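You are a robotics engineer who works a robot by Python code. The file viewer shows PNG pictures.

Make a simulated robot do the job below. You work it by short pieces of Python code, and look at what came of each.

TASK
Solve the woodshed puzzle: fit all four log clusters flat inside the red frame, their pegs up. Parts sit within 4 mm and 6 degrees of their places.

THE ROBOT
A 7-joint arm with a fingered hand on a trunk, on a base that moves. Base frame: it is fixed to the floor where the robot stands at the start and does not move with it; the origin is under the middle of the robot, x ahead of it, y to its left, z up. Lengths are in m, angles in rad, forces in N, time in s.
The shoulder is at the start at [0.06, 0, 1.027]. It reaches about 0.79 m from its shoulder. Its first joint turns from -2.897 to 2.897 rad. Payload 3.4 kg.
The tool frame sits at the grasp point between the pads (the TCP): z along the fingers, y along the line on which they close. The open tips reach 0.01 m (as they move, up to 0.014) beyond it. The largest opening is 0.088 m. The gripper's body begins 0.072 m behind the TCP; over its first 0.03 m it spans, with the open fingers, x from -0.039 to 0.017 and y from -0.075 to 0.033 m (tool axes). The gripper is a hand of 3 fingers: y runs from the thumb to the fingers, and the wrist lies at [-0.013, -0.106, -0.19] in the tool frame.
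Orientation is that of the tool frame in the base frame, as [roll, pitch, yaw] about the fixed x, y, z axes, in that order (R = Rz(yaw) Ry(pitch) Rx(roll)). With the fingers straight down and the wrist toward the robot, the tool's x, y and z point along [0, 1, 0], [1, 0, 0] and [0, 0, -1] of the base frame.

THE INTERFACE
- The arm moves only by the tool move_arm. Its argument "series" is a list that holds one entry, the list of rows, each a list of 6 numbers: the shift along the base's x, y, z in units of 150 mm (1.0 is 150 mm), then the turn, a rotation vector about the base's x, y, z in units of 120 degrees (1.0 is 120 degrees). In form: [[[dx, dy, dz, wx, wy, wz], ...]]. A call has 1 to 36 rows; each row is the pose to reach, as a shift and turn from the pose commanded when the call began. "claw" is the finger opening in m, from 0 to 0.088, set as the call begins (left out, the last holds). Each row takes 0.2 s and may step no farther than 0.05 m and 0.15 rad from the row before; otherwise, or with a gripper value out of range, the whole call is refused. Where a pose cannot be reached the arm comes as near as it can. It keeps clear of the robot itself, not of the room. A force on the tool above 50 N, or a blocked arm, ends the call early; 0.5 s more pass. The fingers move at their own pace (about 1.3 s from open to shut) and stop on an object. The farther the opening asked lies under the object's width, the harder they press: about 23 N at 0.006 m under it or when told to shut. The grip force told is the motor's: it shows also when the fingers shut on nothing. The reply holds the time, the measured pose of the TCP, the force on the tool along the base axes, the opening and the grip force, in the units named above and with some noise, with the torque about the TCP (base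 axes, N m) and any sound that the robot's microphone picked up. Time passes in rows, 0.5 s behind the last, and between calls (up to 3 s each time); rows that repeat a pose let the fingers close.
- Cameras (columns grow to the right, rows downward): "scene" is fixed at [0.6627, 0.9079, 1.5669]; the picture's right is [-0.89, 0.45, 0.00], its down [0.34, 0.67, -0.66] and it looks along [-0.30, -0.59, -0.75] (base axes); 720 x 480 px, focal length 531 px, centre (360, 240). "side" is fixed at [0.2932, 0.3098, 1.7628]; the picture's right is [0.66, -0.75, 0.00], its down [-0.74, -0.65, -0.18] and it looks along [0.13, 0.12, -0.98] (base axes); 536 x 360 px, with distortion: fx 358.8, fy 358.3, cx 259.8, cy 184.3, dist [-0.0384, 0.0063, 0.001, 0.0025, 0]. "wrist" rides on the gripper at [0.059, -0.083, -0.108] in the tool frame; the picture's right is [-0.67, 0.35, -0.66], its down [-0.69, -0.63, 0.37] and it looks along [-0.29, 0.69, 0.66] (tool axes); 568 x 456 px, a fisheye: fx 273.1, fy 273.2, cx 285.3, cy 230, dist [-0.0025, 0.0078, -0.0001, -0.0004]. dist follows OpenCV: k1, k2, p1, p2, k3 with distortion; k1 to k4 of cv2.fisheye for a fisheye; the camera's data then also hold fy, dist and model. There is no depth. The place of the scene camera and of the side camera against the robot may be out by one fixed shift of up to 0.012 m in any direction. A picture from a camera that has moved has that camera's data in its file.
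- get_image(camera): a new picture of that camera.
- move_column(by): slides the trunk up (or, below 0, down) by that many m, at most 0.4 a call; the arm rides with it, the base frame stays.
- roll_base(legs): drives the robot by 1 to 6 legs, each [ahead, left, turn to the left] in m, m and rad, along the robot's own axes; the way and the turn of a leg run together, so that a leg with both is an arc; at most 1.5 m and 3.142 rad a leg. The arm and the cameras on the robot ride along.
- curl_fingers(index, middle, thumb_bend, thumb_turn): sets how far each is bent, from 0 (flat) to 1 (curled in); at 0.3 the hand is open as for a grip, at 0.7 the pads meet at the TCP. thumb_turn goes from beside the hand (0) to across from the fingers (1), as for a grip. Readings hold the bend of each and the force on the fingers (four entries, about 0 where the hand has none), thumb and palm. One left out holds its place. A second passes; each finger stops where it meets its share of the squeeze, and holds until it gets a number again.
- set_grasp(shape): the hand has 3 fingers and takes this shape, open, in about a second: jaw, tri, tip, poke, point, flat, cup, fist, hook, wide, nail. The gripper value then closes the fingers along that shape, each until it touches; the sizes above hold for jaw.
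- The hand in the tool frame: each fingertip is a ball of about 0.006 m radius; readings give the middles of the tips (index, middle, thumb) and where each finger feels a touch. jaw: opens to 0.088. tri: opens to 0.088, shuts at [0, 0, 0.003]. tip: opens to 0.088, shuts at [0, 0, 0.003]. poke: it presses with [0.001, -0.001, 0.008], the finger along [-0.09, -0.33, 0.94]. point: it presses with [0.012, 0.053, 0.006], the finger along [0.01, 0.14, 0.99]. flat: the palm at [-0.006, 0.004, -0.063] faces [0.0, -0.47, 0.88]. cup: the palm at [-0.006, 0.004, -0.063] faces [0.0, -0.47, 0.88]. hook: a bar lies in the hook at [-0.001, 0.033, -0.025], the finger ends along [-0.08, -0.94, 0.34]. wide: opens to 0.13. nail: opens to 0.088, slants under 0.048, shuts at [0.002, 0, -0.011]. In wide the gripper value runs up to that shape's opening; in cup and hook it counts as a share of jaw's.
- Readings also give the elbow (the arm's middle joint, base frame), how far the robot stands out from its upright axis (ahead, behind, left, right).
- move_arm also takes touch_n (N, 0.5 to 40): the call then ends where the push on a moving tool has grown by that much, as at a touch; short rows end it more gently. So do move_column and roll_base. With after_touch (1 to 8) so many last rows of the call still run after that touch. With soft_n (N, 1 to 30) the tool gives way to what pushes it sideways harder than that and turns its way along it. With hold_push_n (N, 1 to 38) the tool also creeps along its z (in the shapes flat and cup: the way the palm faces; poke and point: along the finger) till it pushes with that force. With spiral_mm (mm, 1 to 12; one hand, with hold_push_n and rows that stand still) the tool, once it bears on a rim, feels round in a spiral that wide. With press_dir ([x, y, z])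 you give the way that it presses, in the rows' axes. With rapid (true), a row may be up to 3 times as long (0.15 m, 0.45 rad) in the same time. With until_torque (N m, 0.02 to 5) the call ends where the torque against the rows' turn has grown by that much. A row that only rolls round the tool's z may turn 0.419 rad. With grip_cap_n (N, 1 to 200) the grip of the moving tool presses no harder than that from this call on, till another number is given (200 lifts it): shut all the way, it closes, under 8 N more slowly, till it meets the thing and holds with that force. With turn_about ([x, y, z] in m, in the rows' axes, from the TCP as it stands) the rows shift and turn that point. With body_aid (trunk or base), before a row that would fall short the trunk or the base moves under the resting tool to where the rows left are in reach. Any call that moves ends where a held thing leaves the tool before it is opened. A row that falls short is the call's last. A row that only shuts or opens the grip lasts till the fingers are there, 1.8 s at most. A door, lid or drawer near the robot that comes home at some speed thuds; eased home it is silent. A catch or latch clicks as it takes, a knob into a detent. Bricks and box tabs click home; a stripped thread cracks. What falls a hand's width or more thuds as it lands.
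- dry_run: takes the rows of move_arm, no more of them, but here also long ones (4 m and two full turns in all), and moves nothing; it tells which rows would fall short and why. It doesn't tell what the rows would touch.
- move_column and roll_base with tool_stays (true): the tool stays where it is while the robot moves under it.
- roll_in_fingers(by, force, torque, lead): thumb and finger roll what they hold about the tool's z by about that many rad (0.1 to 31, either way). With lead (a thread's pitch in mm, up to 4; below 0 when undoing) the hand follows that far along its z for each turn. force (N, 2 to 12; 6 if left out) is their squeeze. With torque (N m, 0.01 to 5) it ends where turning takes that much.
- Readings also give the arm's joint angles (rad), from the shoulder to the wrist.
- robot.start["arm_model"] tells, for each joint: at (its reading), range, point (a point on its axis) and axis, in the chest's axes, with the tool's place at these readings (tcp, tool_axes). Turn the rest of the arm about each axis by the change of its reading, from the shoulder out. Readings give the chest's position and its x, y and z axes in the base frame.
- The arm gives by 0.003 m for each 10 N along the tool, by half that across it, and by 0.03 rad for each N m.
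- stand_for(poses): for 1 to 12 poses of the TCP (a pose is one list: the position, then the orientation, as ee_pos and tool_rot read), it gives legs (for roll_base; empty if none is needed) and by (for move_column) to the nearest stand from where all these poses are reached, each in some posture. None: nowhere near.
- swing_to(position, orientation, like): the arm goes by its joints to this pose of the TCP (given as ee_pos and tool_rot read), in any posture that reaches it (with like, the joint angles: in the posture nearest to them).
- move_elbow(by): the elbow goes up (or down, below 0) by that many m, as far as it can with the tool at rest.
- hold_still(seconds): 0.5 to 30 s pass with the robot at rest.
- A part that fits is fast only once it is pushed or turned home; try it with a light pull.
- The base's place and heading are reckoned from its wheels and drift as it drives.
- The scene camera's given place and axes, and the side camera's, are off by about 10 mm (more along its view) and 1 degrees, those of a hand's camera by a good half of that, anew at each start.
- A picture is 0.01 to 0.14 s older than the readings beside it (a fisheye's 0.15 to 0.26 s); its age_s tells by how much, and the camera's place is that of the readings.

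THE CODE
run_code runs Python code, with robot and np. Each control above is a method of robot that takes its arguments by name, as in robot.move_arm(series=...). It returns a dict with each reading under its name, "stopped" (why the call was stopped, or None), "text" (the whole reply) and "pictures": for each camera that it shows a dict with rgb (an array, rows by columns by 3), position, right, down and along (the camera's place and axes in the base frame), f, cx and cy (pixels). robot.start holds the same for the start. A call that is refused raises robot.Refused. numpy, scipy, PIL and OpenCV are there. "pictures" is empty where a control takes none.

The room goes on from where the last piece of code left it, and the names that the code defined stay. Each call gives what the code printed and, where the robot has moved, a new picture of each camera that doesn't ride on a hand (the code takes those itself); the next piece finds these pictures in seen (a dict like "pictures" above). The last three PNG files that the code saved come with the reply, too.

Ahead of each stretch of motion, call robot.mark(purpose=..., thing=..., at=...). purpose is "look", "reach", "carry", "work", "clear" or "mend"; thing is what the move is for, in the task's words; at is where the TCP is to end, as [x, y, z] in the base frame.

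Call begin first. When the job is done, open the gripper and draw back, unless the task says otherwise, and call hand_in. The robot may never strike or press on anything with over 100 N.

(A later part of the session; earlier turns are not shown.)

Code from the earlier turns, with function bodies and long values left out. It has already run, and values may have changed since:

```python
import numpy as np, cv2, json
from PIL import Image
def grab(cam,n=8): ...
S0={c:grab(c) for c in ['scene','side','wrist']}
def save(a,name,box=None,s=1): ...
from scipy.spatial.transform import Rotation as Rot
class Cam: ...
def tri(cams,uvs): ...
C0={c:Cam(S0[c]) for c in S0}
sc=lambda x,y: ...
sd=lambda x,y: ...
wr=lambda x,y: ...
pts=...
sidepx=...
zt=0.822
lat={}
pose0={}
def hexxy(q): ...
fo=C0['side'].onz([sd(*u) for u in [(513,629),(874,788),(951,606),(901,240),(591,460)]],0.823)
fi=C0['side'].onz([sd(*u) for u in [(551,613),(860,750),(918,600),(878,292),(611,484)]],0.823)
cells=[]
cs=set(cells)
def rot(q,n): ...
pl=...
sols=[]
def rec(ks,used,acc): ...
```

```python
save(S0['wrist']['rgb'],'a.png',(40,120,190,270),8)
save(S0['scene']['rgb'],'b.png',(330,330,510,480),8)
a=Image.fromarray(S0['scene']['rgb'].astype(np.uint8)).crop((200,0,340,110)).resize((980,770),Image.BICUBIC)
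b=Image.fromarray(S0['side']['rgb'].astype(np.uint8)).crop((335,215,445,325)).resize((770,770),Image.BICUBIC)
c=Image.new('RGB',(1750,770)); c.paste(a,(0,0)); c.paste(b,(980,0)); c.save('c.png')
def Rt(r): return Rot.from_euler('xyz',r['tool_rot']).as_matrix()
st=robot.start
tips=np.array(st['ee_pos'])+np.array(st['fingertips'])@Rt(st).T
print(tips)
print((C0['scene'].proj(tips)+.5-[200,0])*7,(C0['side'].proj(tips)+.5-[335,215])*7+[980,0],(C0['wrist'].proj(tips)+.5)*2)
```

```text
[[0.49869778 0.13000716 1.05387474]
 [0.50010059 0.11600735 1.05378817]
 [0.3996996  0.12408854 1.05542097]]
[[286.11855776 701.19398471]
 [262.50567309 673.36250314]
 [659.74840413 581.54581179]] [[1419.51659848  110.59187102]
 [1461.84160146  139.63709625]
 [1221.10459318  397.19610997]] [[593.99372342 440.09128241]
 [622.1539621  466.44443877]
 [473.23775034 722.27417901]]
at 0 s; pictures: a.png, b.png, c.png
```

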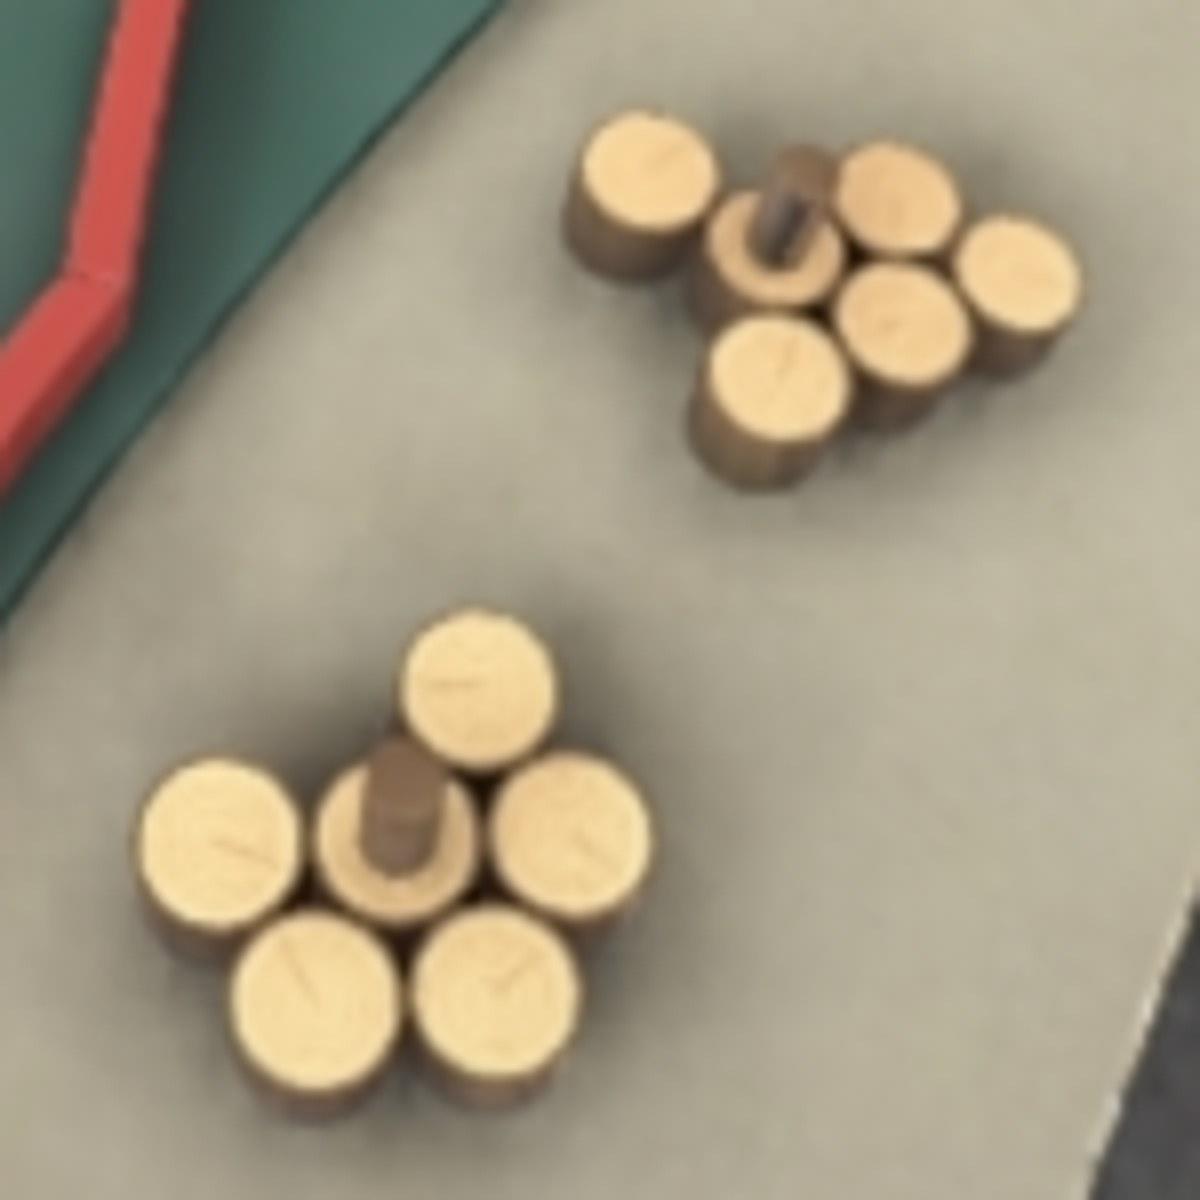

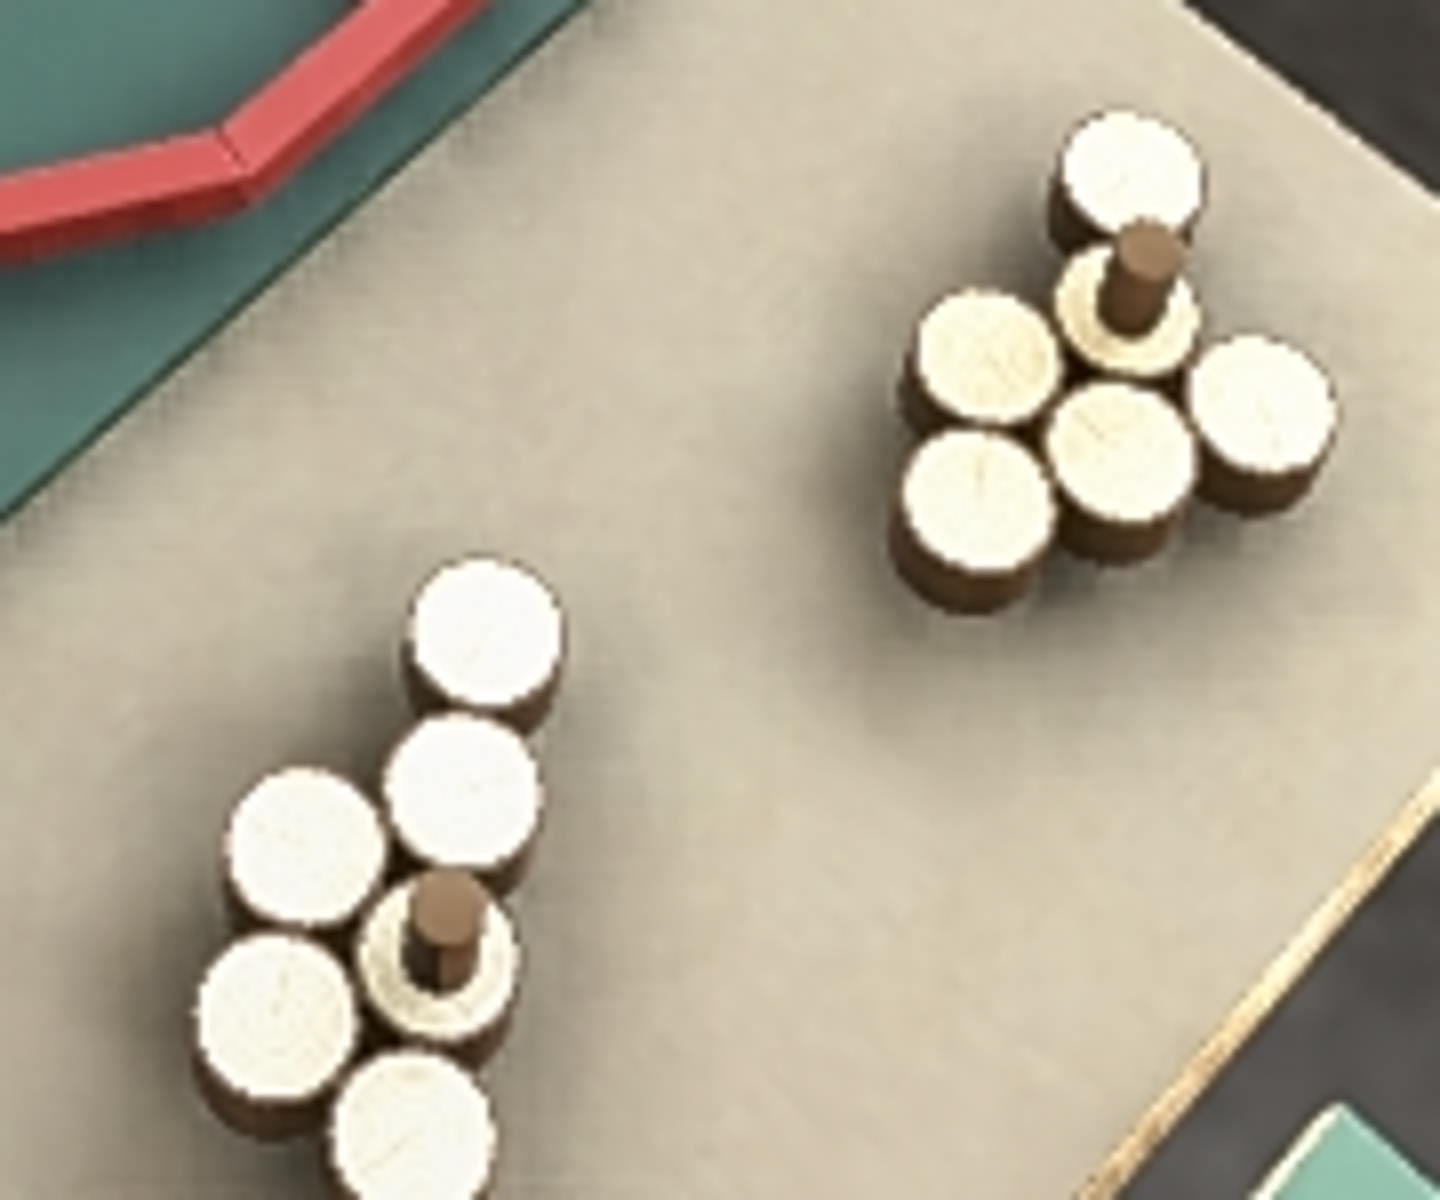

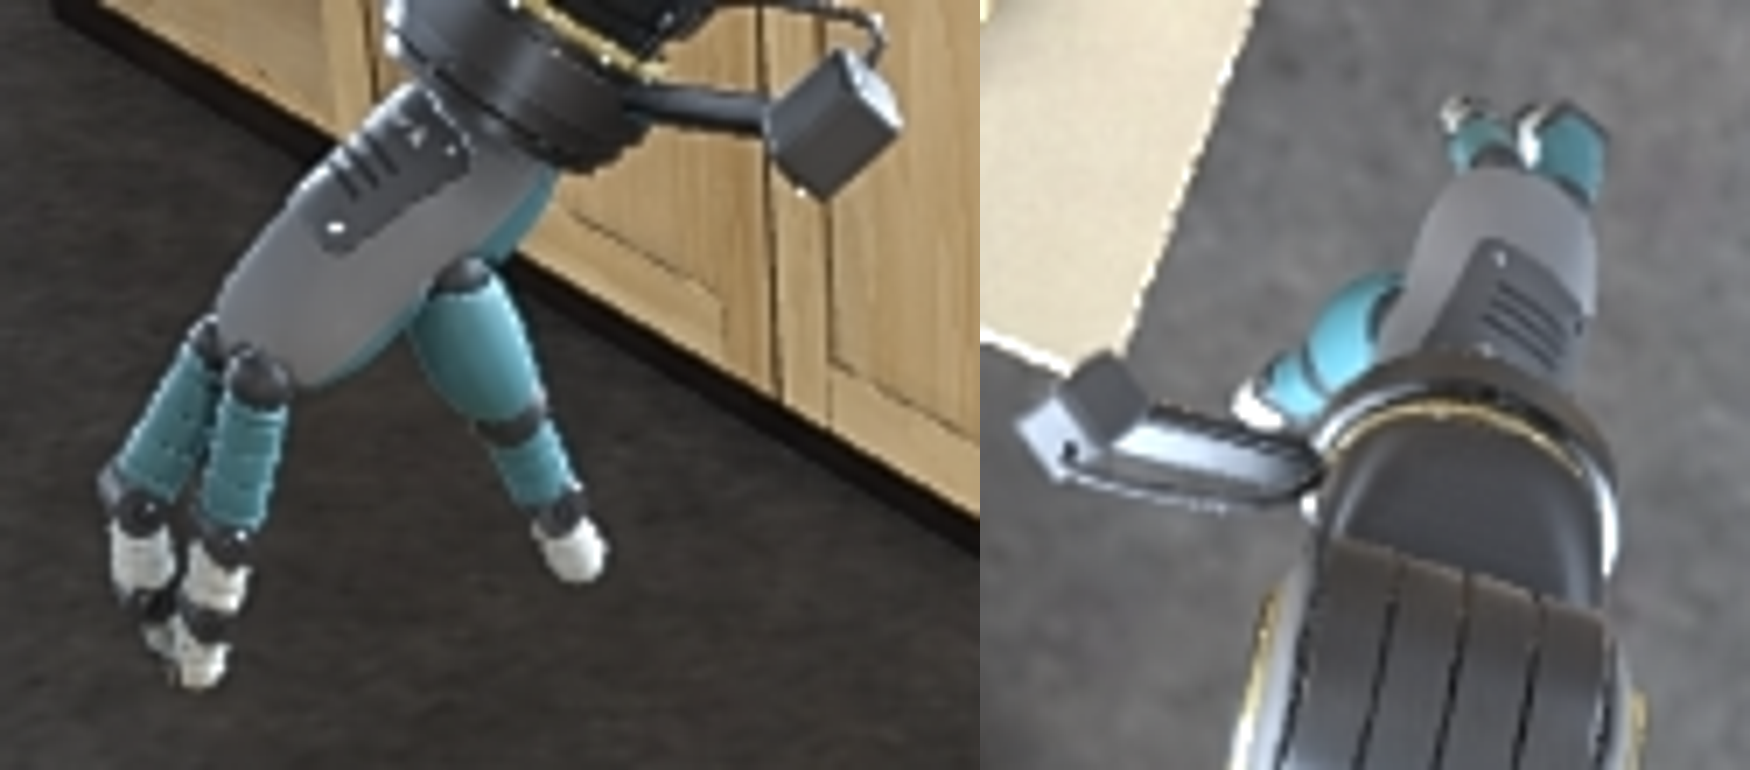

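```python
lib = r'''
import numpy as np, cv2
from scipy.spatial.transform import Rotation as Rot
from scipy.optimize import least_squares
from scipy import ndimage as ndi
PAR={}; PRI={}   # value, (mean,sigma)
def addp(n,v,s,m=None):
    v=np.atleast_1d(np.array(v,float)); PAR[n]=v.copy(); PRI[n]=((v.copy() if m is None else np.atleast_1d(np.array(m,float))),np.ones_like(v)*np.array(s,float))
def Rz(a): return np.array([[np.cos(a),-np.sin(a),0],[np.sin(a),np.cos(a),0],[0,0,1]])
VIEWS={}
def getcam(v,P):
    c=v['cam']; n=v['name']
    if n=='wrist':
        Rtl=v['Rt']; e=P['wrist']; j=P[v['id']]
        c=c.adj(Rtl@e[:3]+j[:3],e[3:])
        Rj=Rot.from_rotvec(j[3:]).as_matrix(); c.R=c.R@Rj.T; c.p=v['tcp']+Rj@(c.p-v['tcp'])
    else:
        e=P[n]; c=c.adj(e[:3],e[3:])
    if v.get('odo'):
        o=P[v['odo']]; R=Rz(o[2]); c.p=R@(c.p-[0.3,0.3,0])+[0.3+o[0],0.3+o[1],0]; c.R=c.R@R.T
    return c
def piece_T(key,P):
    q=P[key]
    if len(q)==3: return Rz(q[2]),np.array([q[0],q[1],P['zt'][0]+(P['bh'][0] if key.endswith('in') else 0)])
    return Rot.from_rotvec([q[4],q[5],0]).as_matrix()@Rz(q[2]),np.array([q[0],q[1],q[3]])
def frame_poly(P,off):
    a,b,h=P['fdim'][:3]   # inner half width, base below row 0, roof distance from the apex log
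    p=P['pitch'][0]; a=a+off;b=b+off;h=h+off
    top=6*p*np.sqrt(3)/2+2*h
    sh=top-a*np.sqrt(3)
    return np.array([[-a,-b],[a,-b],[a,sh],[0,top],[-a,sh]])
def fr2w(uv,P,z):
    f=P['frame']; uv=np.atleast_2d(uv); X=np.c_[uv,np.zeros(len(uv))]@Rz(f[2]).T; return X+[f[0],f[1],z]
def model_pts(g,P,d=0):
    if g['t']=='log':
        R,t=piece_T(g['key'],P); r=P['rb'][0]+d
        L=np.c_[g['c']*P['pitch'][0]+r*np.c_[np.cos(g['a']),np.sin(g['a'])],np.zeros(len(g['a']))]
        return L@R.T+t
    if g['t']=='fr':
        off=(P['fdim'][3]+d) if g['outer'] else -d
        poly=frame_poly(P,off); i=g['i']; s=g['s'][:,None]
        return fr2w(poly[i]*(1-s)+poly[(i+1)%5]*s,P,P['zf'][0])
def sub(g,m):
    return {k:(v[m] if isinstance(v,np.ndarray) else v) for k,v in g.items()}
def samp(im,uv): return ndi.map_coordinates(im,[uv[...,1],uv[...,0]],order=3,mode='nearest')
def pegmask(v,c,P,uv,skip=None):
    bad=np.zeros(len(uv),bool)
    for k,key in v['pieces'].items():
        R,t=piece_T(key,P)
        for h in np.linspace(0.0,0.028,8):
            X=t+R[:,2]*h; u=c.proj(X)[0]; rr=0.0075/np.linalg.norm(X-c.p)*c.fx*1.1+1.2
            bad|=np.linalg.norm(uv-u,axis=1)<rr
    return bad
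def logmask(v,c,P,X,skip=None):
    # is the line of sight to X blocked by a log?
    bad=np.zeros(len(X),bool)
    for k,key in v['pieces'].items():
        if key==skip: continue
        R,t=piece_T(key,P); Y=(X-t)@R; cp=(c.p-t)@R; cen=HEX[k]*P['pitch'][0]
        for h in np.linspace(0,-0.022,8):
            s=(h-Y[:,2])/(cp[2]-Y[:,2]); Q=Y+(cp-Y)*s[:,None]
            dd=np.linalg.norm(Q[:,None,:2]-cen[None],axis=2).min(1)
            bad|=(s>0.004)&(dd<0.0165)
    return bad
def search(v,P,rng=2.5):
    c=getcam(v,P); im=v['rgb']; H,W=im.shape[:2]; out=[]
    lum=v.setdefault('lum',im[...,0]*.4+im[...,1]*.6); red=v.setdefault('red',im[...,0].copy())
    gs=[]
    for k,key in v['pieces'].items():
        if key in v.get('ignore',[]): continue
        n=28; a=np.tile(np.arange(n)*2*np.pi/n,6); gs.append(dict(t='log',key=key,c=np.repeat(HEX[k],n,0),a=a))
    if v.get('frame',True):
        for o in (0,1):
            ii=np.concatenate([[i]*n for i,n in enumerate([30,14,30,30,14])]); s=np.concatenate([np.linspace(.1,.9,n) for n in [30,14,30,30,14]])
            gs.append(dict(t='fr',outer=o,i=ii,s=s))
    for g in gs:
        X=model_pts(g,P); u=c.proj(X); uo=c.proj(model_pts(g,P,0.0003))
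        g2=dict(g)
        if g['t']=='log': g2['a']=g['a']+0.01
        else: g2['s']=g['s']+0.002
        tg=c.proj(model_pts(g2,P))-u; tg/=np.linalg.norm(tg,axis=1)[:,None]
        n=np.c_[tg[:,1],-tg[:,0]]; n*=np.sign(((uo-u)*n).sum(1))[:,None]
        ok=(u[:,0]>5)&(u[:,0]<W-6)&(u[:,1]>5)&(u[:,1]<H-6)&~pegmask(v,c,P,u)&~logmask(v,c,P,X,g.get('key'))&((X-c.p)@c.R[2]>0.01)
        if v['name']=='wrist': ok&=np.hypot(u[:,0]-c.cx,u[:,1]-c.cy)<305
        if v.get('mask') is not None: ok&=~v['mask'][np.clip(u[:,1].round().astype(int),0,H-1),np.clip(u[:,0].round().astype(int),0,W-1)]
        ts=np.arange(-rng-1,rng+1.01,0.125); U=u[:,None]+ts[None,:,None]*n[:,None]
        I=samp(lum if g['t']=='log' else red,U)
        G=-ndi.gaussian_filter1d(I,3,axis=1,order=1)*8
        Gi=G[:,8:-8]; j=Gi.argmax(1); ok&=(j>0)&(j<Gi.shape[1]-1); gm=Gi.max(1); t=ts[8:-8][j]
        ok&=gm>(14 if g['t']=='log' else 9)
        e=u+t[:,None]*n; ins=e-1.6*n
        col=np.stack([samp(im[...,k],ins) for k in range(3)],1)
        if g['t']=='log': ok&=(col[:,0]>140)&(col[:,0]>=col[:,2]-3)
        else:
            ok&=(col[:,0]>col[:,1]*1.45)&(col[:,0]>120)
            # a visible side face makes this edge weak: mark it
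            Xo=model_pts(g,P,0.001)-X; g['wall']=(((c.p-X)*Xo).sum(1)>0)
        g['e']=e;g['n']=n;g['w']=np.ones(len(e))
        if g['t']=='fr': g['w']=np.where(g['wall'],0.3,1.0)
        g=sub(g,ok)
        if len(g['e'])>5: out.append(g)
    v['obs']=out
def vres(v,P):
    c=getcam(v,P); r=[]
    b=P['bias_'+v['name']]
    for g in v['obs']:
        r.append((((c.proj(model_pts(g,P))-g['e'])*g['n']).sum(1)+(b[0] if g['t']=='log' else b[1]))*g['w']/v.get('sig',0.5))
    for (f,uv,s) in v.get('pts',[]):
        r.append((c.proj(f(P))[0]-uv)/s)
    return np.concatenate(r) if r else np.zeros(0)
def deps(v):
    d={v['name'],'bias_'+v['name'],'zt','zf','pitch','rb','fdim','frame','bh','pegh'}|set(v['pieces'].values())
    if v['name']=='wrist': d.add(v['id'])
    if v.get('odo'): d.add(v['odo'])
    return d
def solve(views,free=None,it=6,extra=None):
    free=[k for k in PAR if (free is None or k in free)]
    idx={};n=0
    for k in free: idx[k]=n;n+=len(PAR[k])
    for _ in range(it):
        Hs=np.zeros((n,n));gs=np.zeros(n)
        for k in free:
            m,s=PRI[k]; i=np.arange(len(m))+idx[k]; Hs[i,i]+=1/s**2; gs[i]+=(PAR[k]-m)/s**2
        for v in views:
            r=vres(v,PAR)
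            if not len(r): continue
            w=1/(1+(r/1.0)**2)
            npt=2*len(v.get('pts',[]))
            if npt: w[-npt:]=1/np.maximum(1,np.abs(r[-npt:])/3)
            J=np.zeros((len(r),n))
            for k in deps(v):
                if k not in idx: continue
                for i in range(len(PAR[k])):
                    PAR[k][i]+=1e-6; J[:,idx[k]+i]=(vres(v,PAR)-r)/1e-6; PAR[k][i]-=1e-6
            Hs+=J.T@(J*w[:,None]); gs+=J.T@(w*r)
        if extra:
            r=extra(PAR); J=np.zeros((len(r),n))
            for k in free:
                for i in range(len(PAR[k])):
                    PAR[k][i]+=1e-6; J[:,idx[k]+i]=(extra(PAR)-r)/1e-6; PAR[k][i]-=1e-6
            Hs+=J.T@J; gs+=J.T@r
        d=-np.linalg.solve(Hs,gs)
        for k in free: PAR[k]+=d[idx[k]:idx[k]+len(PAR[k])]
    sd_=np.sqrt(np.diag(np.linalg.inv(Hs)))
    return {k:sd_[idx[k]:idx[k]+len(PAR[k])] for k in free}
def report(views,SD=None,keys=None):
    for v in views:
        r=vres(v,PAR)*v.get('sig',.5); print(v['id'],len(r),'med|r| px',np.round(np.median(np.abs(r)),3),'p90',np.round(np.percentile(np.abs(r),90),2))
    if SD:
        for k in SD:
            if keys is None or k in keys: print(k,np.round(PAR[k],4),'+-',np.round(SD[k],4))
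def overlay(v,name,box=None,s=3,edges=True):
    from PIL import Image
    c=getcam(v,PAR); im=Image.fromarray(np.clip(v['rgb'],0,255).astype(np.uint8))
    box=box or (0,0,im.width,im.height); im=im.crop(box); im=np.array(im.resize((im.width*s,im.height*s),Image.BICUBIC))
    T=lambda u:((u+.5-box[:2])*s*16).astype(np.int32)
    for k,key in v['pieces'].items():
        for cc in HEX[k]:
            a=np.linspace(0,2*np.pi,40); X=model_pts(dict(t='log',key=key,c=np.tile(cc,(40,1)),a=a),PAR)
            if ((X-c.p)@c.R[2]>0.01).all(): cv2.polylines(im,[T(c.proj(X))],True,(0,0,255),1,cv2.LINE_AA,4)
    for o in (0,1):
        ii=np.repeat(np.arange(5),20); X=model_pts(dict(t='fr',outer=o,i=ii,s=np.tile(np.linspace(0,1,20),5)),PAR)
        cv2.polylines(im,[T(c.proj(X))],True,(255,255,0),1,cv2.LINE_AA,4)
    if edges:
        for g in v.get('obs',[]):
            for e in T(g['e']): cv2.circle(im,tuple(int(x) for x in e),20,(0,255,0),-1,cv2.LINE_AA,4)
    Image.fromarray(im).save(name)
'''
exec(lib)
HEX={k:hexxy(lat[k]) for k in lat}
np.set_printoptions(suppress=True,linewidth=160)
addp('scene',np.zeros(6),[.012]*3+[.015]*3); addp('side',np.zeros(6),[.012]*3+[.015]*3); addp('wrist',np.zeros(6),[.004]*3+[.008]*3)
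for n in ['scene','side','wrist']: addp('bias_'+n,[0,0],.3)
addp('zt',.822,.03);addp('zf',.822,.03);addp('pitch',.0305,.002);addp('rb',.0138,.002);addp('bh',.006,.004);addp('pegh',.024,.005)
addp('fdim',[.0765,.0155,.0155,.012],.004)
o=(fi[0]+fi[1])/2; th=np.radians(-73)
addp('frame',[o[0]+.0155*np.cos(th+np.pi/2),o[1]+.0155*np.sin(th+np.pi/2),th],[.05,.05,.3])
for k in 'ABCD': addp(k+'0',pose0[k],[.05,.05,.3])
def mkview(id,name,m,pieces,r=None,**kw):
    v=dict(id=id,name=name,cam=Cam(m),rgb=m['rgb'],pieces=dict(pieces),obs=[],**kw)
    if name=='wrist':
        v['Rt']=Rt(r); v['tcp']=np.array(r['ee_pos']); addp(id,np.zeros(6),[.0005]*3+[.002]*3)
    VIEWS[id]=v; return v
cur={k:k+'0' for k in 'ABCD'}
vs=mkview('s0','scene',S0['scene'],cur); vd=mkview('d0','side',S0['side'],cur); vw=mkview('w0','wrist',S0['wrist'],cur,st)
def logc(k,i,key=None): 
    def f(P):
        R,t=piece_T(key or k+'0',P); return t+R@np.r_[HEX[k][i]*P['pitch'][0],0]
    return f
fc=lambda i:(lambda P:fr2w(frame_poly(P,P['fdim'][3])[i],P,P['zf'][0])[0])
F={'apex':fc(3),'br':fc(1),'bl':fc(0),'B1':logc('B',1),'B2':logc('B',3),'C1':logc('C',5),'D1':logc('D',1)}
for i in range(1,6): F['A%d'%i]=logc('A',i)
for j,v in enumerate([vs,vd,vw]):
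    v['pts']=[(F[k],pts[k][j],.7) for k in F if pts[k][j] is not None]
vs['pts']+=[(logc('C',1),sc(926,1088),.7),(logc('D',5),sc(1208,771),.7)]
vd['pts']+=[(logc('C',1),sd(398,134),.7),(logc('D',5),sd(261,437),.7)]
V=[vs,vd,vw]
SD=solve(V); report(V)
for v in V: v['pts']=[]
for rng in (2.5,1.5,1.5):
    for v in V: search(v,PAR,rng)
    SD=solve(V,it=4)
report(V,SD)
overlay(vs,'a.png',(170,210,510,480),4); overlay(vd,'b.png',(150,75,380,230),6); overlay(vw,'c.png',(0,50,200,280),5)
```

```text
s0 28 med|r| px 0.116 p90 0.2
d0 28 med|r| px 0.061 p90 0.22
w0 18 med|r| px 0.129 p90 0.24
s0 813 med|r| px 0.092 p90 0.29
d0 850 med|r| px 0.117 p90 0.27
w0 441 med|r| px 0.096 p90 0.27
scene [-0.0017  0.0054 -0.0046 -0.0038 -0.024   0.0073] +- [0.0063 0.0082 0.0052 0.0017 0.0042 0.0046]
side [-0.0006  0.0059 -0.0028  0.0067  0.009  -0.0001] +- [0.0047 0.0046 0.0068 0.0034 0.0031 0.006 ]
wrist [-0.0015  0.0007 -0.0008  0.0068  0.0017  0.0072] +- [0.0037 0.0036 0.0037 0.0047 0.0035 0.0045]
bias_scene [-0.0834 -0.0091] +- [0.0909 0.1781]
bias_side [-0.0085  0.0438] +- [0.0599 0.123 ]
bias_wrist [-0.1492  0.0823] +- [0.1024 0.1824]
zt [0.8203] +- [0.0061]
zf [0.8222] +- [0.006]
pitch [0.03] +- [0.0003]
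rb [0.0139] +- [0.0002]
bh [0.006] +- [0.004]
pegh [0.024] +- [0.005]
fdim [0.0755 0.0156 0.0156 0.0122] +- [0.0009 0.0036 0.0018 0.0006]
frame [ 0.4211  0.4422 -1.2635] +- [0.0051 0.0043 0.0062]
A0 [0.4787 0.2671 0.3346] +- [0.0038 0.0037 0.0064]
B0 [0.6129 0.3099 1.8979] +- [0.0044 0.0039 0.0065]
C0 [0.491  0.6931 0.92  ] +- [0.0046 0.006  0.0065]
D0 [ 0.3115  0.6443 -2.2228] +- [0.0044 0.0056 0.0067]
w0 [ 0.     -0.      0.     -0.0003  0.0005  0.0001] +- [0.0005 0.0005 0.0005 0.0019 0.0019 0.002 ]
at 0 s; pictures: a.png, b.png, c.png
```

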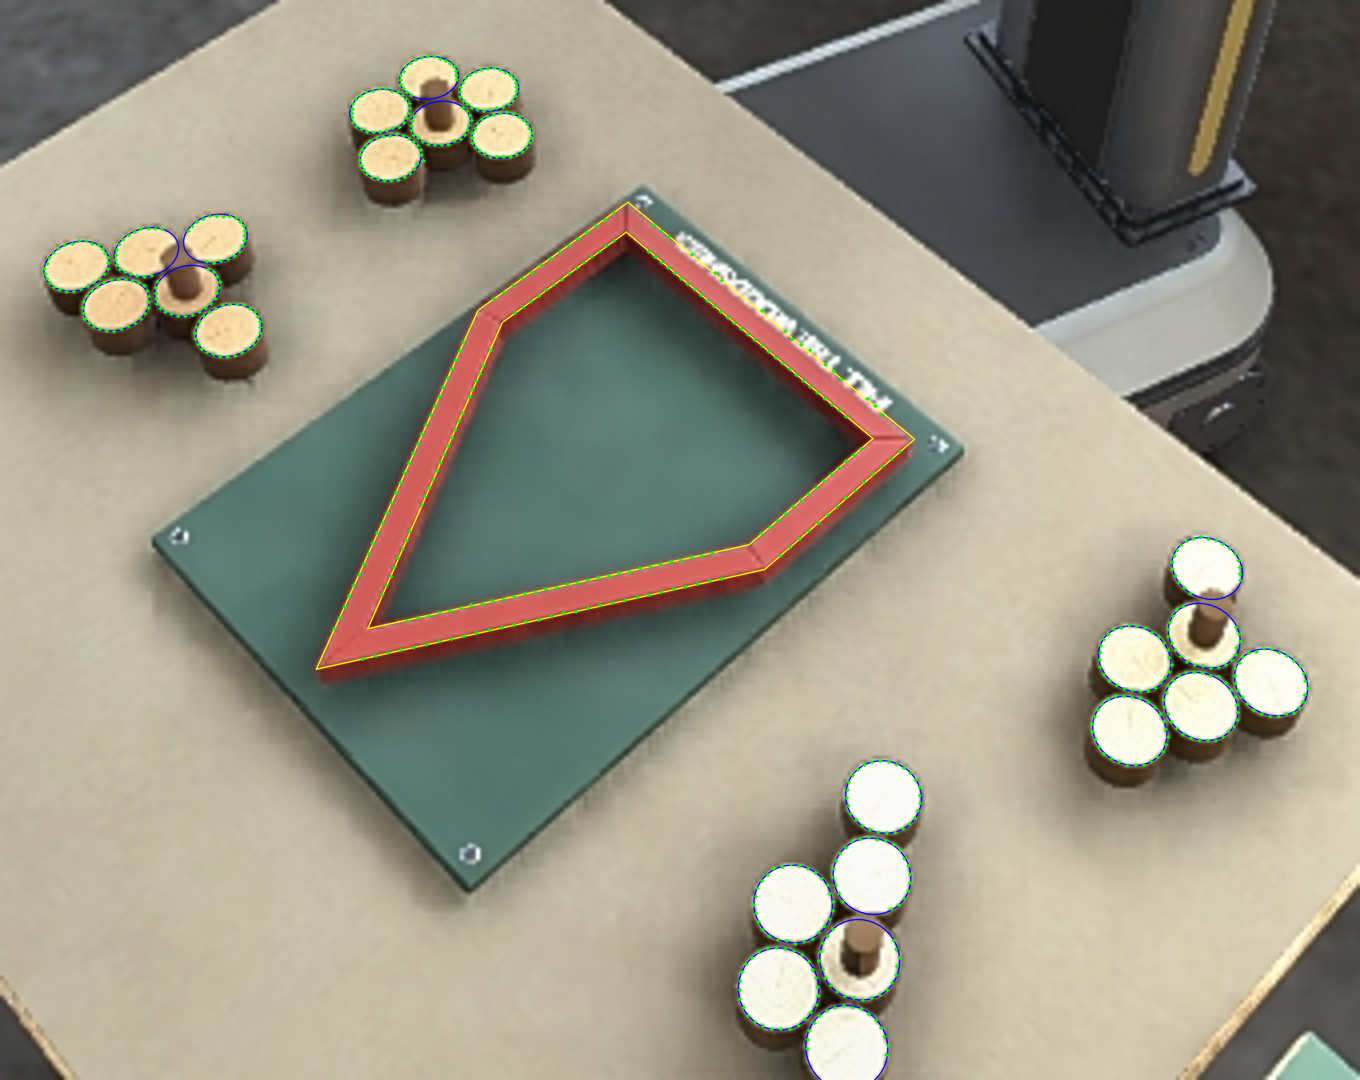

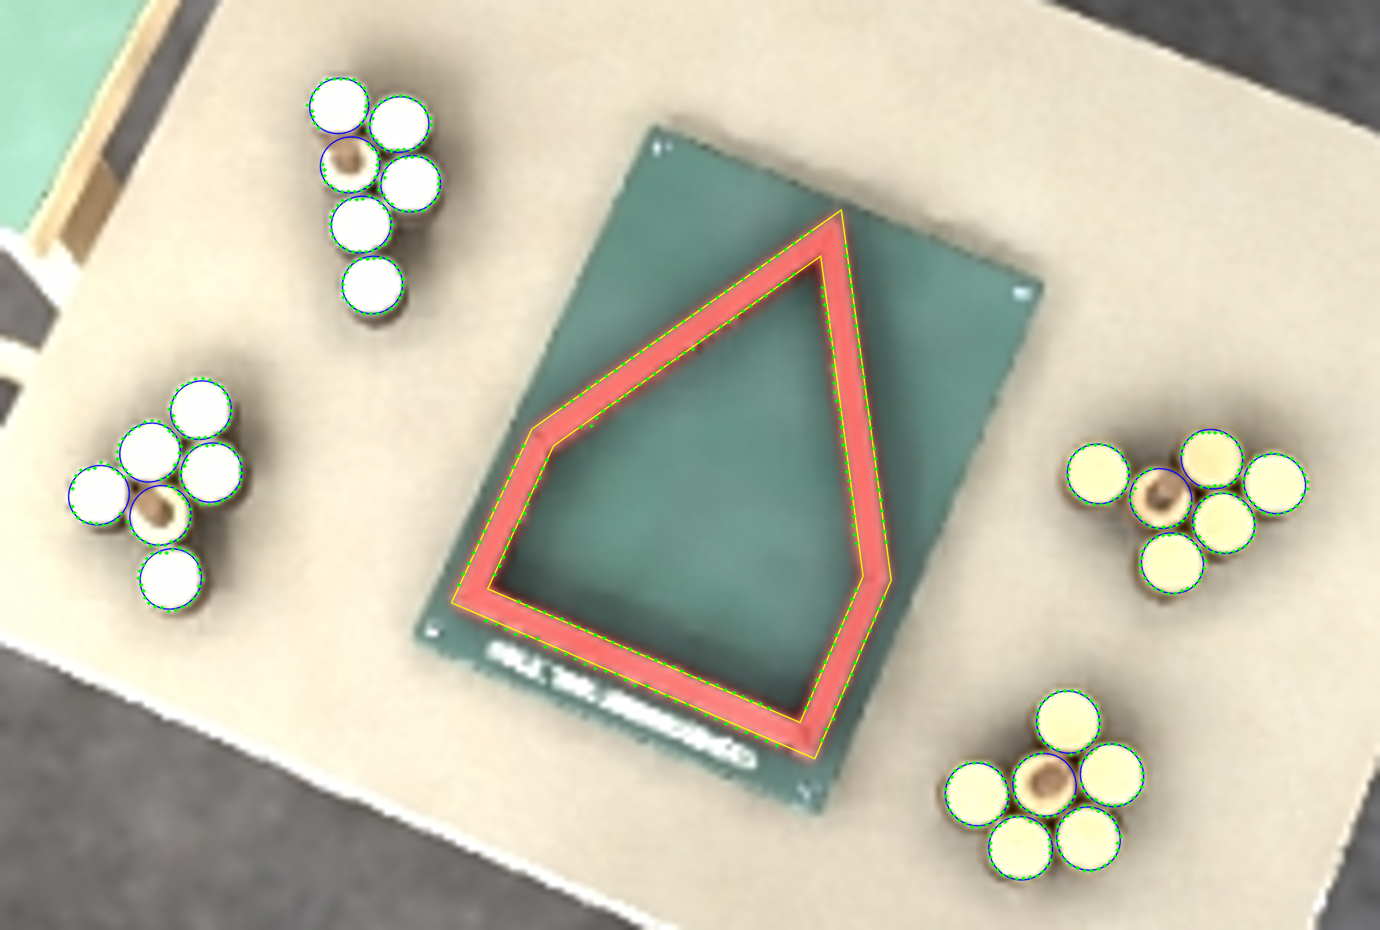

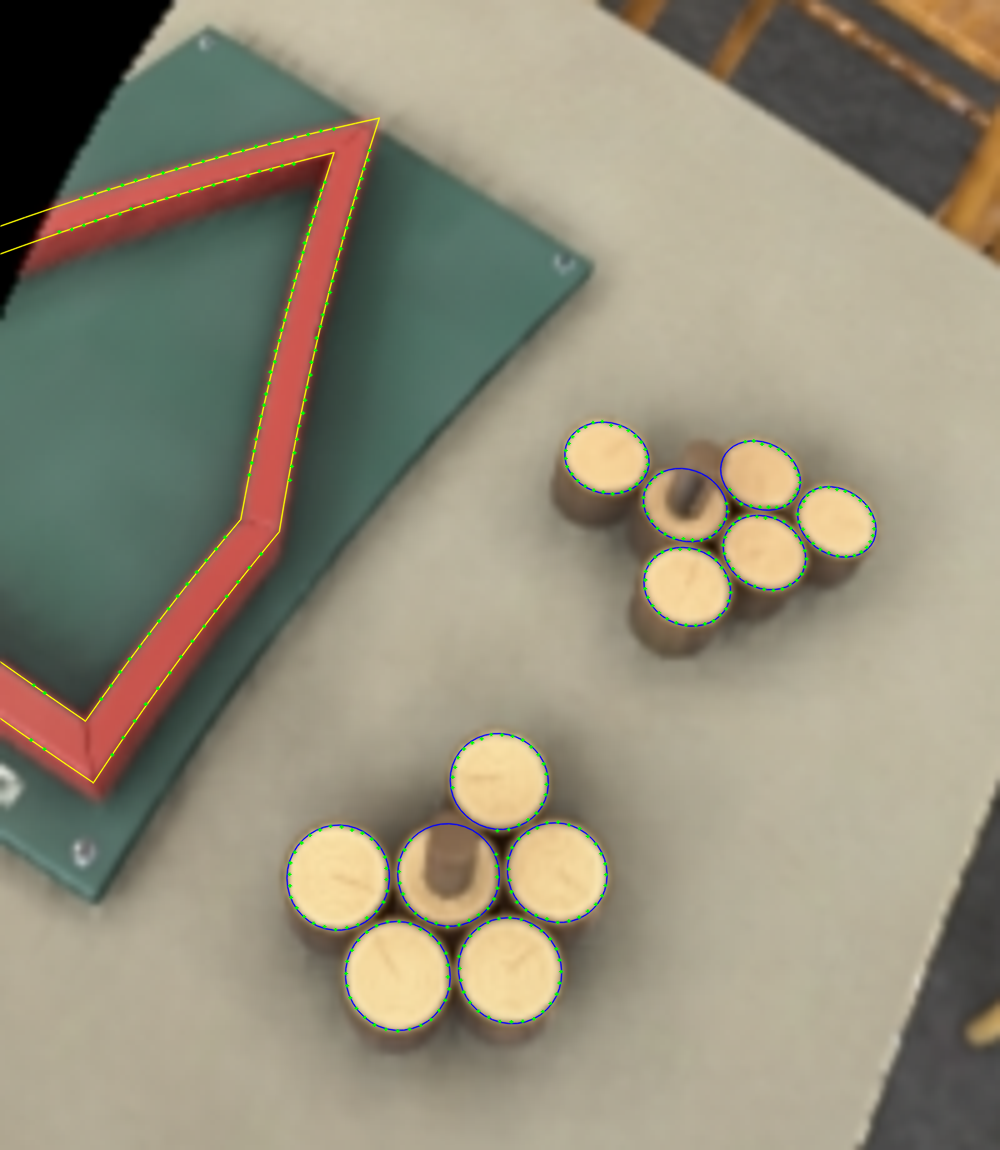

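```python
def tipov(v,r,box,s):
    c=getcam(v,PAR); im=Image.fromarray(np.clip(v['rgb'],0,255).astype(np.uint8)).crop(box); im=np.array(im.resize((im.width*s,im.height*s),Image.BICUBIC))
    tips=np.array(r['ee_pos'])+np.array(r['fingertips'])@Rt(r).T
    for X in tips:
        d=X-c.p; d/=np.linalg.norm(d); a=np.cross(d,[0,0,1.]); a/=np.linalg.norm(a); b=np.cross(d,a); t=np.linspace(0,2*np.pi,40)[:,None]
        u=c.proj(X+0.006*(a*np.cos(t)+b*np.sin(t)))
        cv2.polylines(im,[((u+.5-box[:2])*s*16).astype(np.int32)],True,(255,0,0),1,cv2.LINE_AA,4)
    return im
def hcat(ims,name):
    h=max(i.shape[0] for i in ims); Image.fromarray(np.concatenate([np.pad(i,((0,h-i.shape[0]),(0,0),(0,0))) for i in ims],1)).save(name)
hcat([tipov(vw,st,(280,190,360,270),10),tipov(vw,st,(205,320,285,400),10)],'a.png')
hcat([tipov(vs,st,(205,55,295,110),10),tipov(vd,st,(365,220,430,285),10)],'b.png')
SOL={k:(n,c) for k,n,c in sols[0]}
grid={}
for k,(n,c) in SOL.items():
    for i,q in enumerate(rot(lat[k],n)+c): grid[tuple(q)]=k if i==0 else k.lower()
for r in range(6,-1,-1):
    row=[q for q in cells if q[1]==r]; print(' '*(5-len(row))+' '.join(grid[q] for q in row))
def target(k,P=PAR,off=(0,0,0)):
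    n,c=SOL[k]; X=fr2w(hexxy(c)*P['pitch'][0]+np.array(off[:2]),P,0)[0]; return np.array([X[0],X[1],P['frame'][2]+n*np.pi/3+off[2]])
wrap=lambda a:(a+np.pi)%(2*np.pi)-np.pi
for k in 'ABCD': print(k,PAR[k+'0'],target(k),np.degrees(wrap(target(k)[2]-PAR[k+'0'][2])))
cs_,cd_,cw_=[getcam(v,PAR) for v in V]
for k in ['tab1','tab2','tab3','Apeg','Dpeg']:
    v=pts[k]; print(k,tri([c for c,u in zip([cs_,cd_,cw_],v) if u is not None],[u for u in v if u is not None]))
print('board',tri([cs_,cd_,cw_],[np.array([170+152/4-.5,210+541/4-.5]),np.array([150+1045/6-.5,75+284/6-.5]),np.array([594/5-.5,50+265/5-.5])]))
print('platform corner',cs_.onz([[401,150],[344,83],[516,112]],0.874))
print('green table corner',cd_.onz([[156,116],[0,53]],0.78))
```

```text
c
   C c
  c c d
 c d D d
a a b d d
 A a B b
a a b b b
A [0.4786754  0.26712096 0.33459538] [0.432197   0.49293551 0.8309352 ] 28.438176367165827
B [0.61285306 0.30991099 1.89791316] [0.45033115 0.43580084 0.8309352 ] -61.133333968269504
C [0.4909715  0.69312189 0.9199849 ] [ 0.54022423  0.49577745 -0.21626236] -65.10217227596645
D [ 0.31150055  0.6442544  -2.22279791] [0.49981122 0.45150548 1.87813275] -125.03398125111029
tab1 (array([0.40351788, 0.09764062, 0.79488965]), [array([-1.6, -0.3]), array([-2., -0.]), array([1.5, 0.7])])
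tab2 (array([0.85909303, 0.24462563, 0.79547278]), [array([-0.5, -0.4]), array([-0.3, -0.2]), array([-0.1,  0.3])])
tab3 (array([0.20846788, 0.7092023 , 0.79530046]), [array([-0.7, -0. ]), array([-0.4,  0.1])])
Apeg (array([0.47910297, 0.26820618, 0.84375182]), [array([0.2, 0.1]), array([ 0.6, -0.1]), array([-1.,  0.])])
Dpeg (array([0.31127216, 0.64308008, 0.84175368]), [array([-0.6, -0. ]), array([-0.4,  0.1])])
board (array([0.66204305, 0.41456561, 0.80641637]), [array([-0.2, -0.1]), array([-0.1,  0. ]), array([-0. ,  0.1])])
platform corner [[ 0.17805849  0.19137168  0.874     ]
 [ 0.17427161 -0.08274754  0.874     ]
 [-0.12246637  0.18634767  0.874     ]]
green table corner [[0.36937578 0.79418484 0.78      ]
 [0.19864129 1.30998279 0.78      ]]
at 0 s; pictures: a.png, b.png
```

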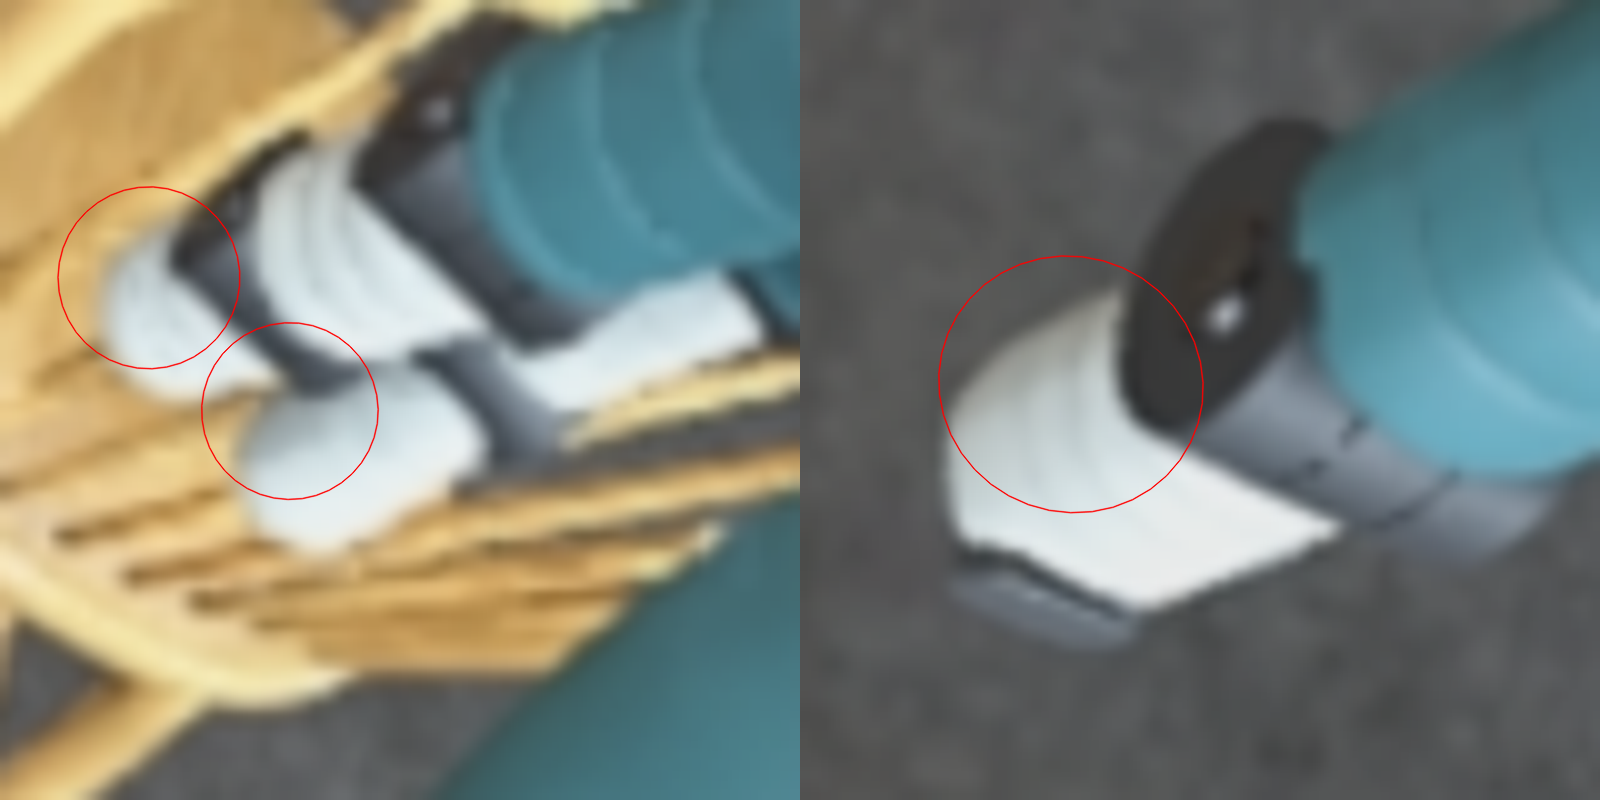

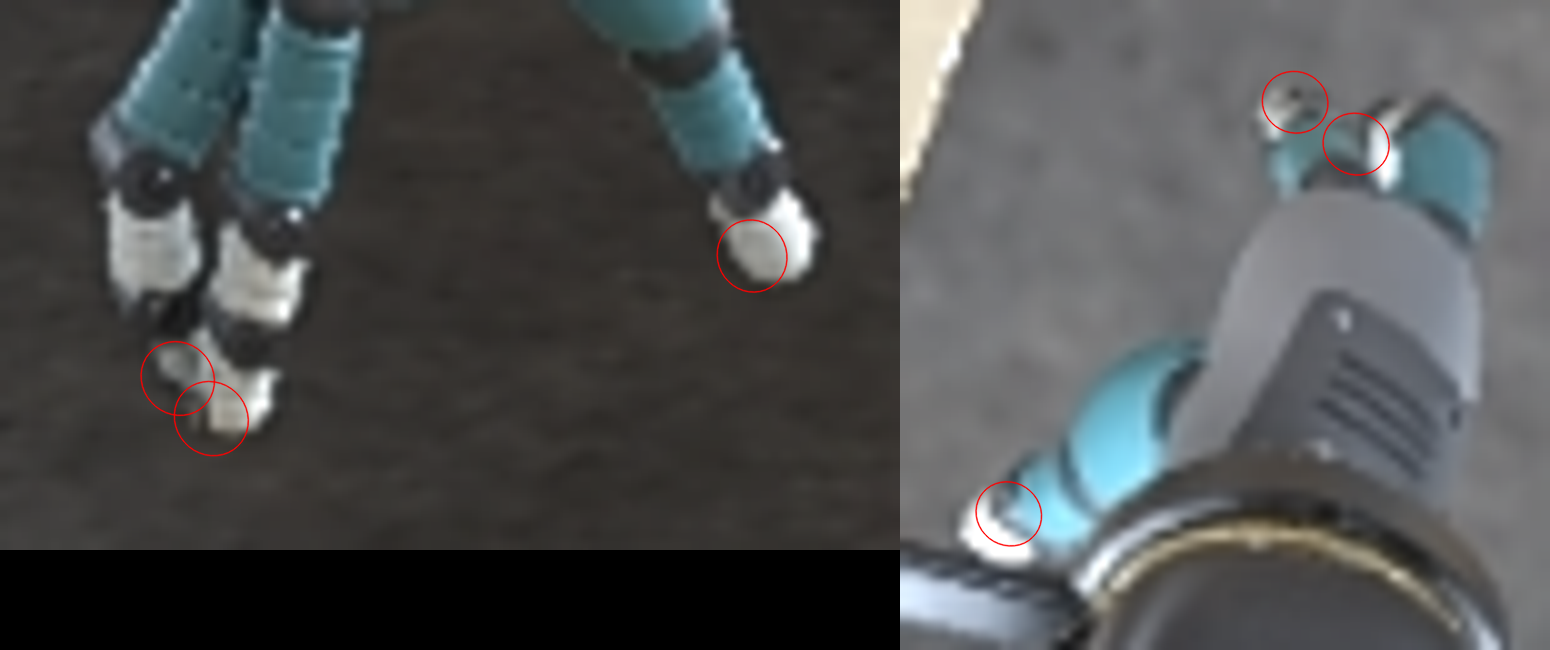

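```python
AM=robot.start['arm_model']; q_at=np.array(AM['at']); ax=np.array(AM['axis']); ax/=np.linalg.norm(ax,axis=1)[:,None]; pt=np.array(AM['point']); rngs=np.array(AM['range'])
T0=np.array(AM['tool_axes']).T
def fk(q):
    R=np.eye(3); t=np.zeros(3); el=None
    for i in range(7):
        Ri=Rot.from_rotvec(ax[i]*(q[i]-q_at[i])).as_matrix()
        t=t+R@(pt[i]-Ri@pt[i]); R=R@Ri
        if i==2: el=R@pt[3]+t
    return R@np.array(AM['tcp'])+t,R@T0,el
def Rdown(psi): return Rz(psi)@np.array([[0,1,0],[1,0,0],[0,0,-1.]])
def ik(p,R,q0):
    def f(q):
        a,b,_=fk(q); return np.r_[(a-p)*10,Rot.from_matrix(b@R.T).as_rotvec()*3,0.02*(q-q0),0.05*q[2]]
    s=least_squares(f,np.clip(q0,rngs[:,0]+.01,rngs[:,1]-.01),bounds=(rngs[:,0],rngs[:,1])); return s.x,np.abs(s.fun[:6]).max()
stand=np.array([0.008,0.306,0.307])
def tochest(p,psi): return Rz(-stand[2])@(np.array(p)-[stand[0],stand[1],1.027]),Rdown(psi-stand[2])
for k in 'CABD':
    tg=target(k); d=wrap(tg[2]-PAR[k+'0'][2]); print(k,'turn',np.degrees(d).round())
    for pe in np.radians([-75,-50,-25,0,25,50]):
        pp=pe+stand[2]; ps=pp-d
        q1,e1=ik(*tochest([*PAR[k+'0'][:2],.832],ps),q_at); q2,e2=ik(*tochest([*tg[:2],.838],pp),q_at)
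        print('  place',np.degrees(pe).round(),'pick',np.degrees(ps-stand[2]).round(),q1.round(2),round(e1,3),q2.round(2),round(e2,3))
poses=[]
for k in 'ABCD':
    tg=target(k); d=wrap(tg[2]-PAR[k+'0'][2]); ps=stand[2]-d/2
    poses+=[[*PAR[k+'0'][:2],.835,np.pi,0,ps+np.pi/2],[*tg[:2],.84,np.pi,0,ps+d+np.pi/2]]
print(robot.stand_for(poses=[[float(x) for x in p] for p in poses])['text'])
```

```text
C turn -65.0
  place -75.0 pick -10.0 [-0.57  0.78 -0.09  1.47 -0.76  0.5   1.31] 0.0 [-0.33  0.8  -0.11  1.41 -0.68  1.04  1.95] 0.0
  place -50.0 pick 15.0 [-0.41  0.73  0.01  1.55 -0.41  0.24  0.52] 0.0 [-0.31  0.65 -0.11  1.67 -0.85  0.69  1.73] 0.0
  place -25.0 pick 40.0 [-0.08  0.79  0.32  1.49  0.13  0.3  -0.57] 0.001 [-0.26  0.57 -0.15  1.82 -0.92  0.33  1.41] 0.001
  place 0.0 pick 65.0 [-0.08  0.9   0.26  1.29  0.52  0.64 -1.3 ] 0.001 [ 0.03  0.54  0.05  1.86 -0.35  0.1   0.34] 0.0
  place 25.0 pick 90.0 [-0.12  1.09  0.21  0.92  0.52  1.06 -1.61] 0.0 [ 0.45  0.63  0.45  1.78  0.36  0.24 -0.92] 0.001
  place 50.0 pick 115.0 [-0.21  1.45  0.15  0.25  0.48  1.57 -1.8 ] 0.086 [ 0.32  0.71  0.22  1.59  0.72  0.64 -1.59] 0.001
A turn 28.0
  place -75.0 pick -103.0 [ 0.06  0.55 -0.15  1.87 -0.75  0.91  2.15] 0.0 [-0.47  0.52 -0.08  1.9  -0.75  0.97  2.21] 0.0
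  place -50.0 pick -78.0 [ 0.09  0.43 -0.14  2.08 -1.04  0.62  2.02] 0.001 [-0.43  0.39 -0.07  2.1  -1.03  0.7   2.07] 0.001
  place -25.0 pick -53.0 [ 0.22  0.34 -0.11  2.21 -1.45  0.32  1.97] 0.002 [-0.31  0.3  -0.04  2.25 -1.39  0.4   1.98] 0.001
  place 0.0 pick -28.0 [ 0.31  0.32 -0.16  2.25 -0.29 -0.08  0.34] 0.0 [-0.46  0.27 -0.35  2.31  0.04 -0.07  0.11] 0.002
  place 25.0 pick -3.0 [ 0.57  0.36 -0.03  2.18  1.49  0.32 -1.93] 0.003 [ 0.01  0.29 -0.01  2.26  1.58  0.27 -1.95] 0.003
  place 50.0 pick 22.0 [ 0.74  0.46  0.07  2.02  1.08  0.6  -1.96] 0.001 [ 0.21  0.39  0.11  2.11  1.12  0.55 -1.95] 0.001
B turn -61.0
  place -75.0 pick -14.0 [ 0.54  0.7   0.2   1.63 -0.09  0.19 -0.1 ] 0.001 [-0.33  0.46 -0.09  1.99 -0.83  0.88  2.16] 0.0
  place -50.0 pick 11.0 [ 0.66  0.78  0.26  1.5   0.55  0.44 -1.16] 0.001 [-0.27  0.35 -0.07  2.18 -1.14  0.59  2.04] 0.001
  place -25.0 pick 36.0 [ 0.63  0.91  0.18  1.24  0.62  0.83 -1.56] 0.001 [-0.11  0.27 -0.03  2.3  -1.57  0.3   2.  ] 0.002
  place 0.0 pick 61.0 [ 0.6   1.14  0.16  0.82  0.53  1.25 -1.78] 0.001 [ 0.08  0.25  0.01  2.32 -0.52 -0.09  0.46] 0.0
  place 25.0 pick 86.0 [-2.5  -1.47 -2.22  0.33 -0.31  1.65 -1.89] 0.121 [ 0.24  0.31  0.03  2.23  1.41  0.37 -1.94] 0.002
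  place 50.0 pick 111.0 [ 0.47  1.44  0.14  0.24  0.32  1.84 -2.33] 0.332 [ 0.37  0.42  0.1   2.06  1.02  0.65 -1.99] 0.001
D turn -125.0
  place -75.0 pick 50.0 [-0.41  0.31  0.07  2.27 -1.4  -0.22  1.06] 0.001 [-0.3   0.61 -0.11  1.74 -0.76  0.92  2.04] 0.0
  place -50.0 pick 75.0 [-0.22  0.4   0.17  2.13  1.15  0.49 -1.95] 0.001 [-0.26  0.49 -0.1   1.95 -1.01  0.6   1.87] 0.001
  place -25.0 pick 100.0 [-0.16  0.52  0.21  1.93  0.81  0.77 -2.03] 0.001 [-0.18  0.41 -0.12  2.08 -1.26  0.27  1.7 ] 0.002
  place 0.0 pick 125.0 [-0.18  0.66  0.23  1.7   0.57  1.04 -2.16] 0.001 [ 0.18  0.4   0.13  2.1  -0.45  0.01  0.37] 0.001
  place 25.0 pick 150.0 [-0.25  0.78  0.23  1.48  0.37  1.3  -2.35] 0.0 [ 0.37  0.46  0.22  2.    1.08  0.31 -1.62] 0.002
  place 50.0 pick 175.0 [-0.34  0.88  0.23  1.3   0.18  1.51 -2.58] 0.0 [ 0.39  0.57  0.17  1.82  0.88  0.65 -1.82] 0.001
legs: [[0.075, 0.3, 0.0]]
by: 0.0
at 0 s; pictures: scene, side
```

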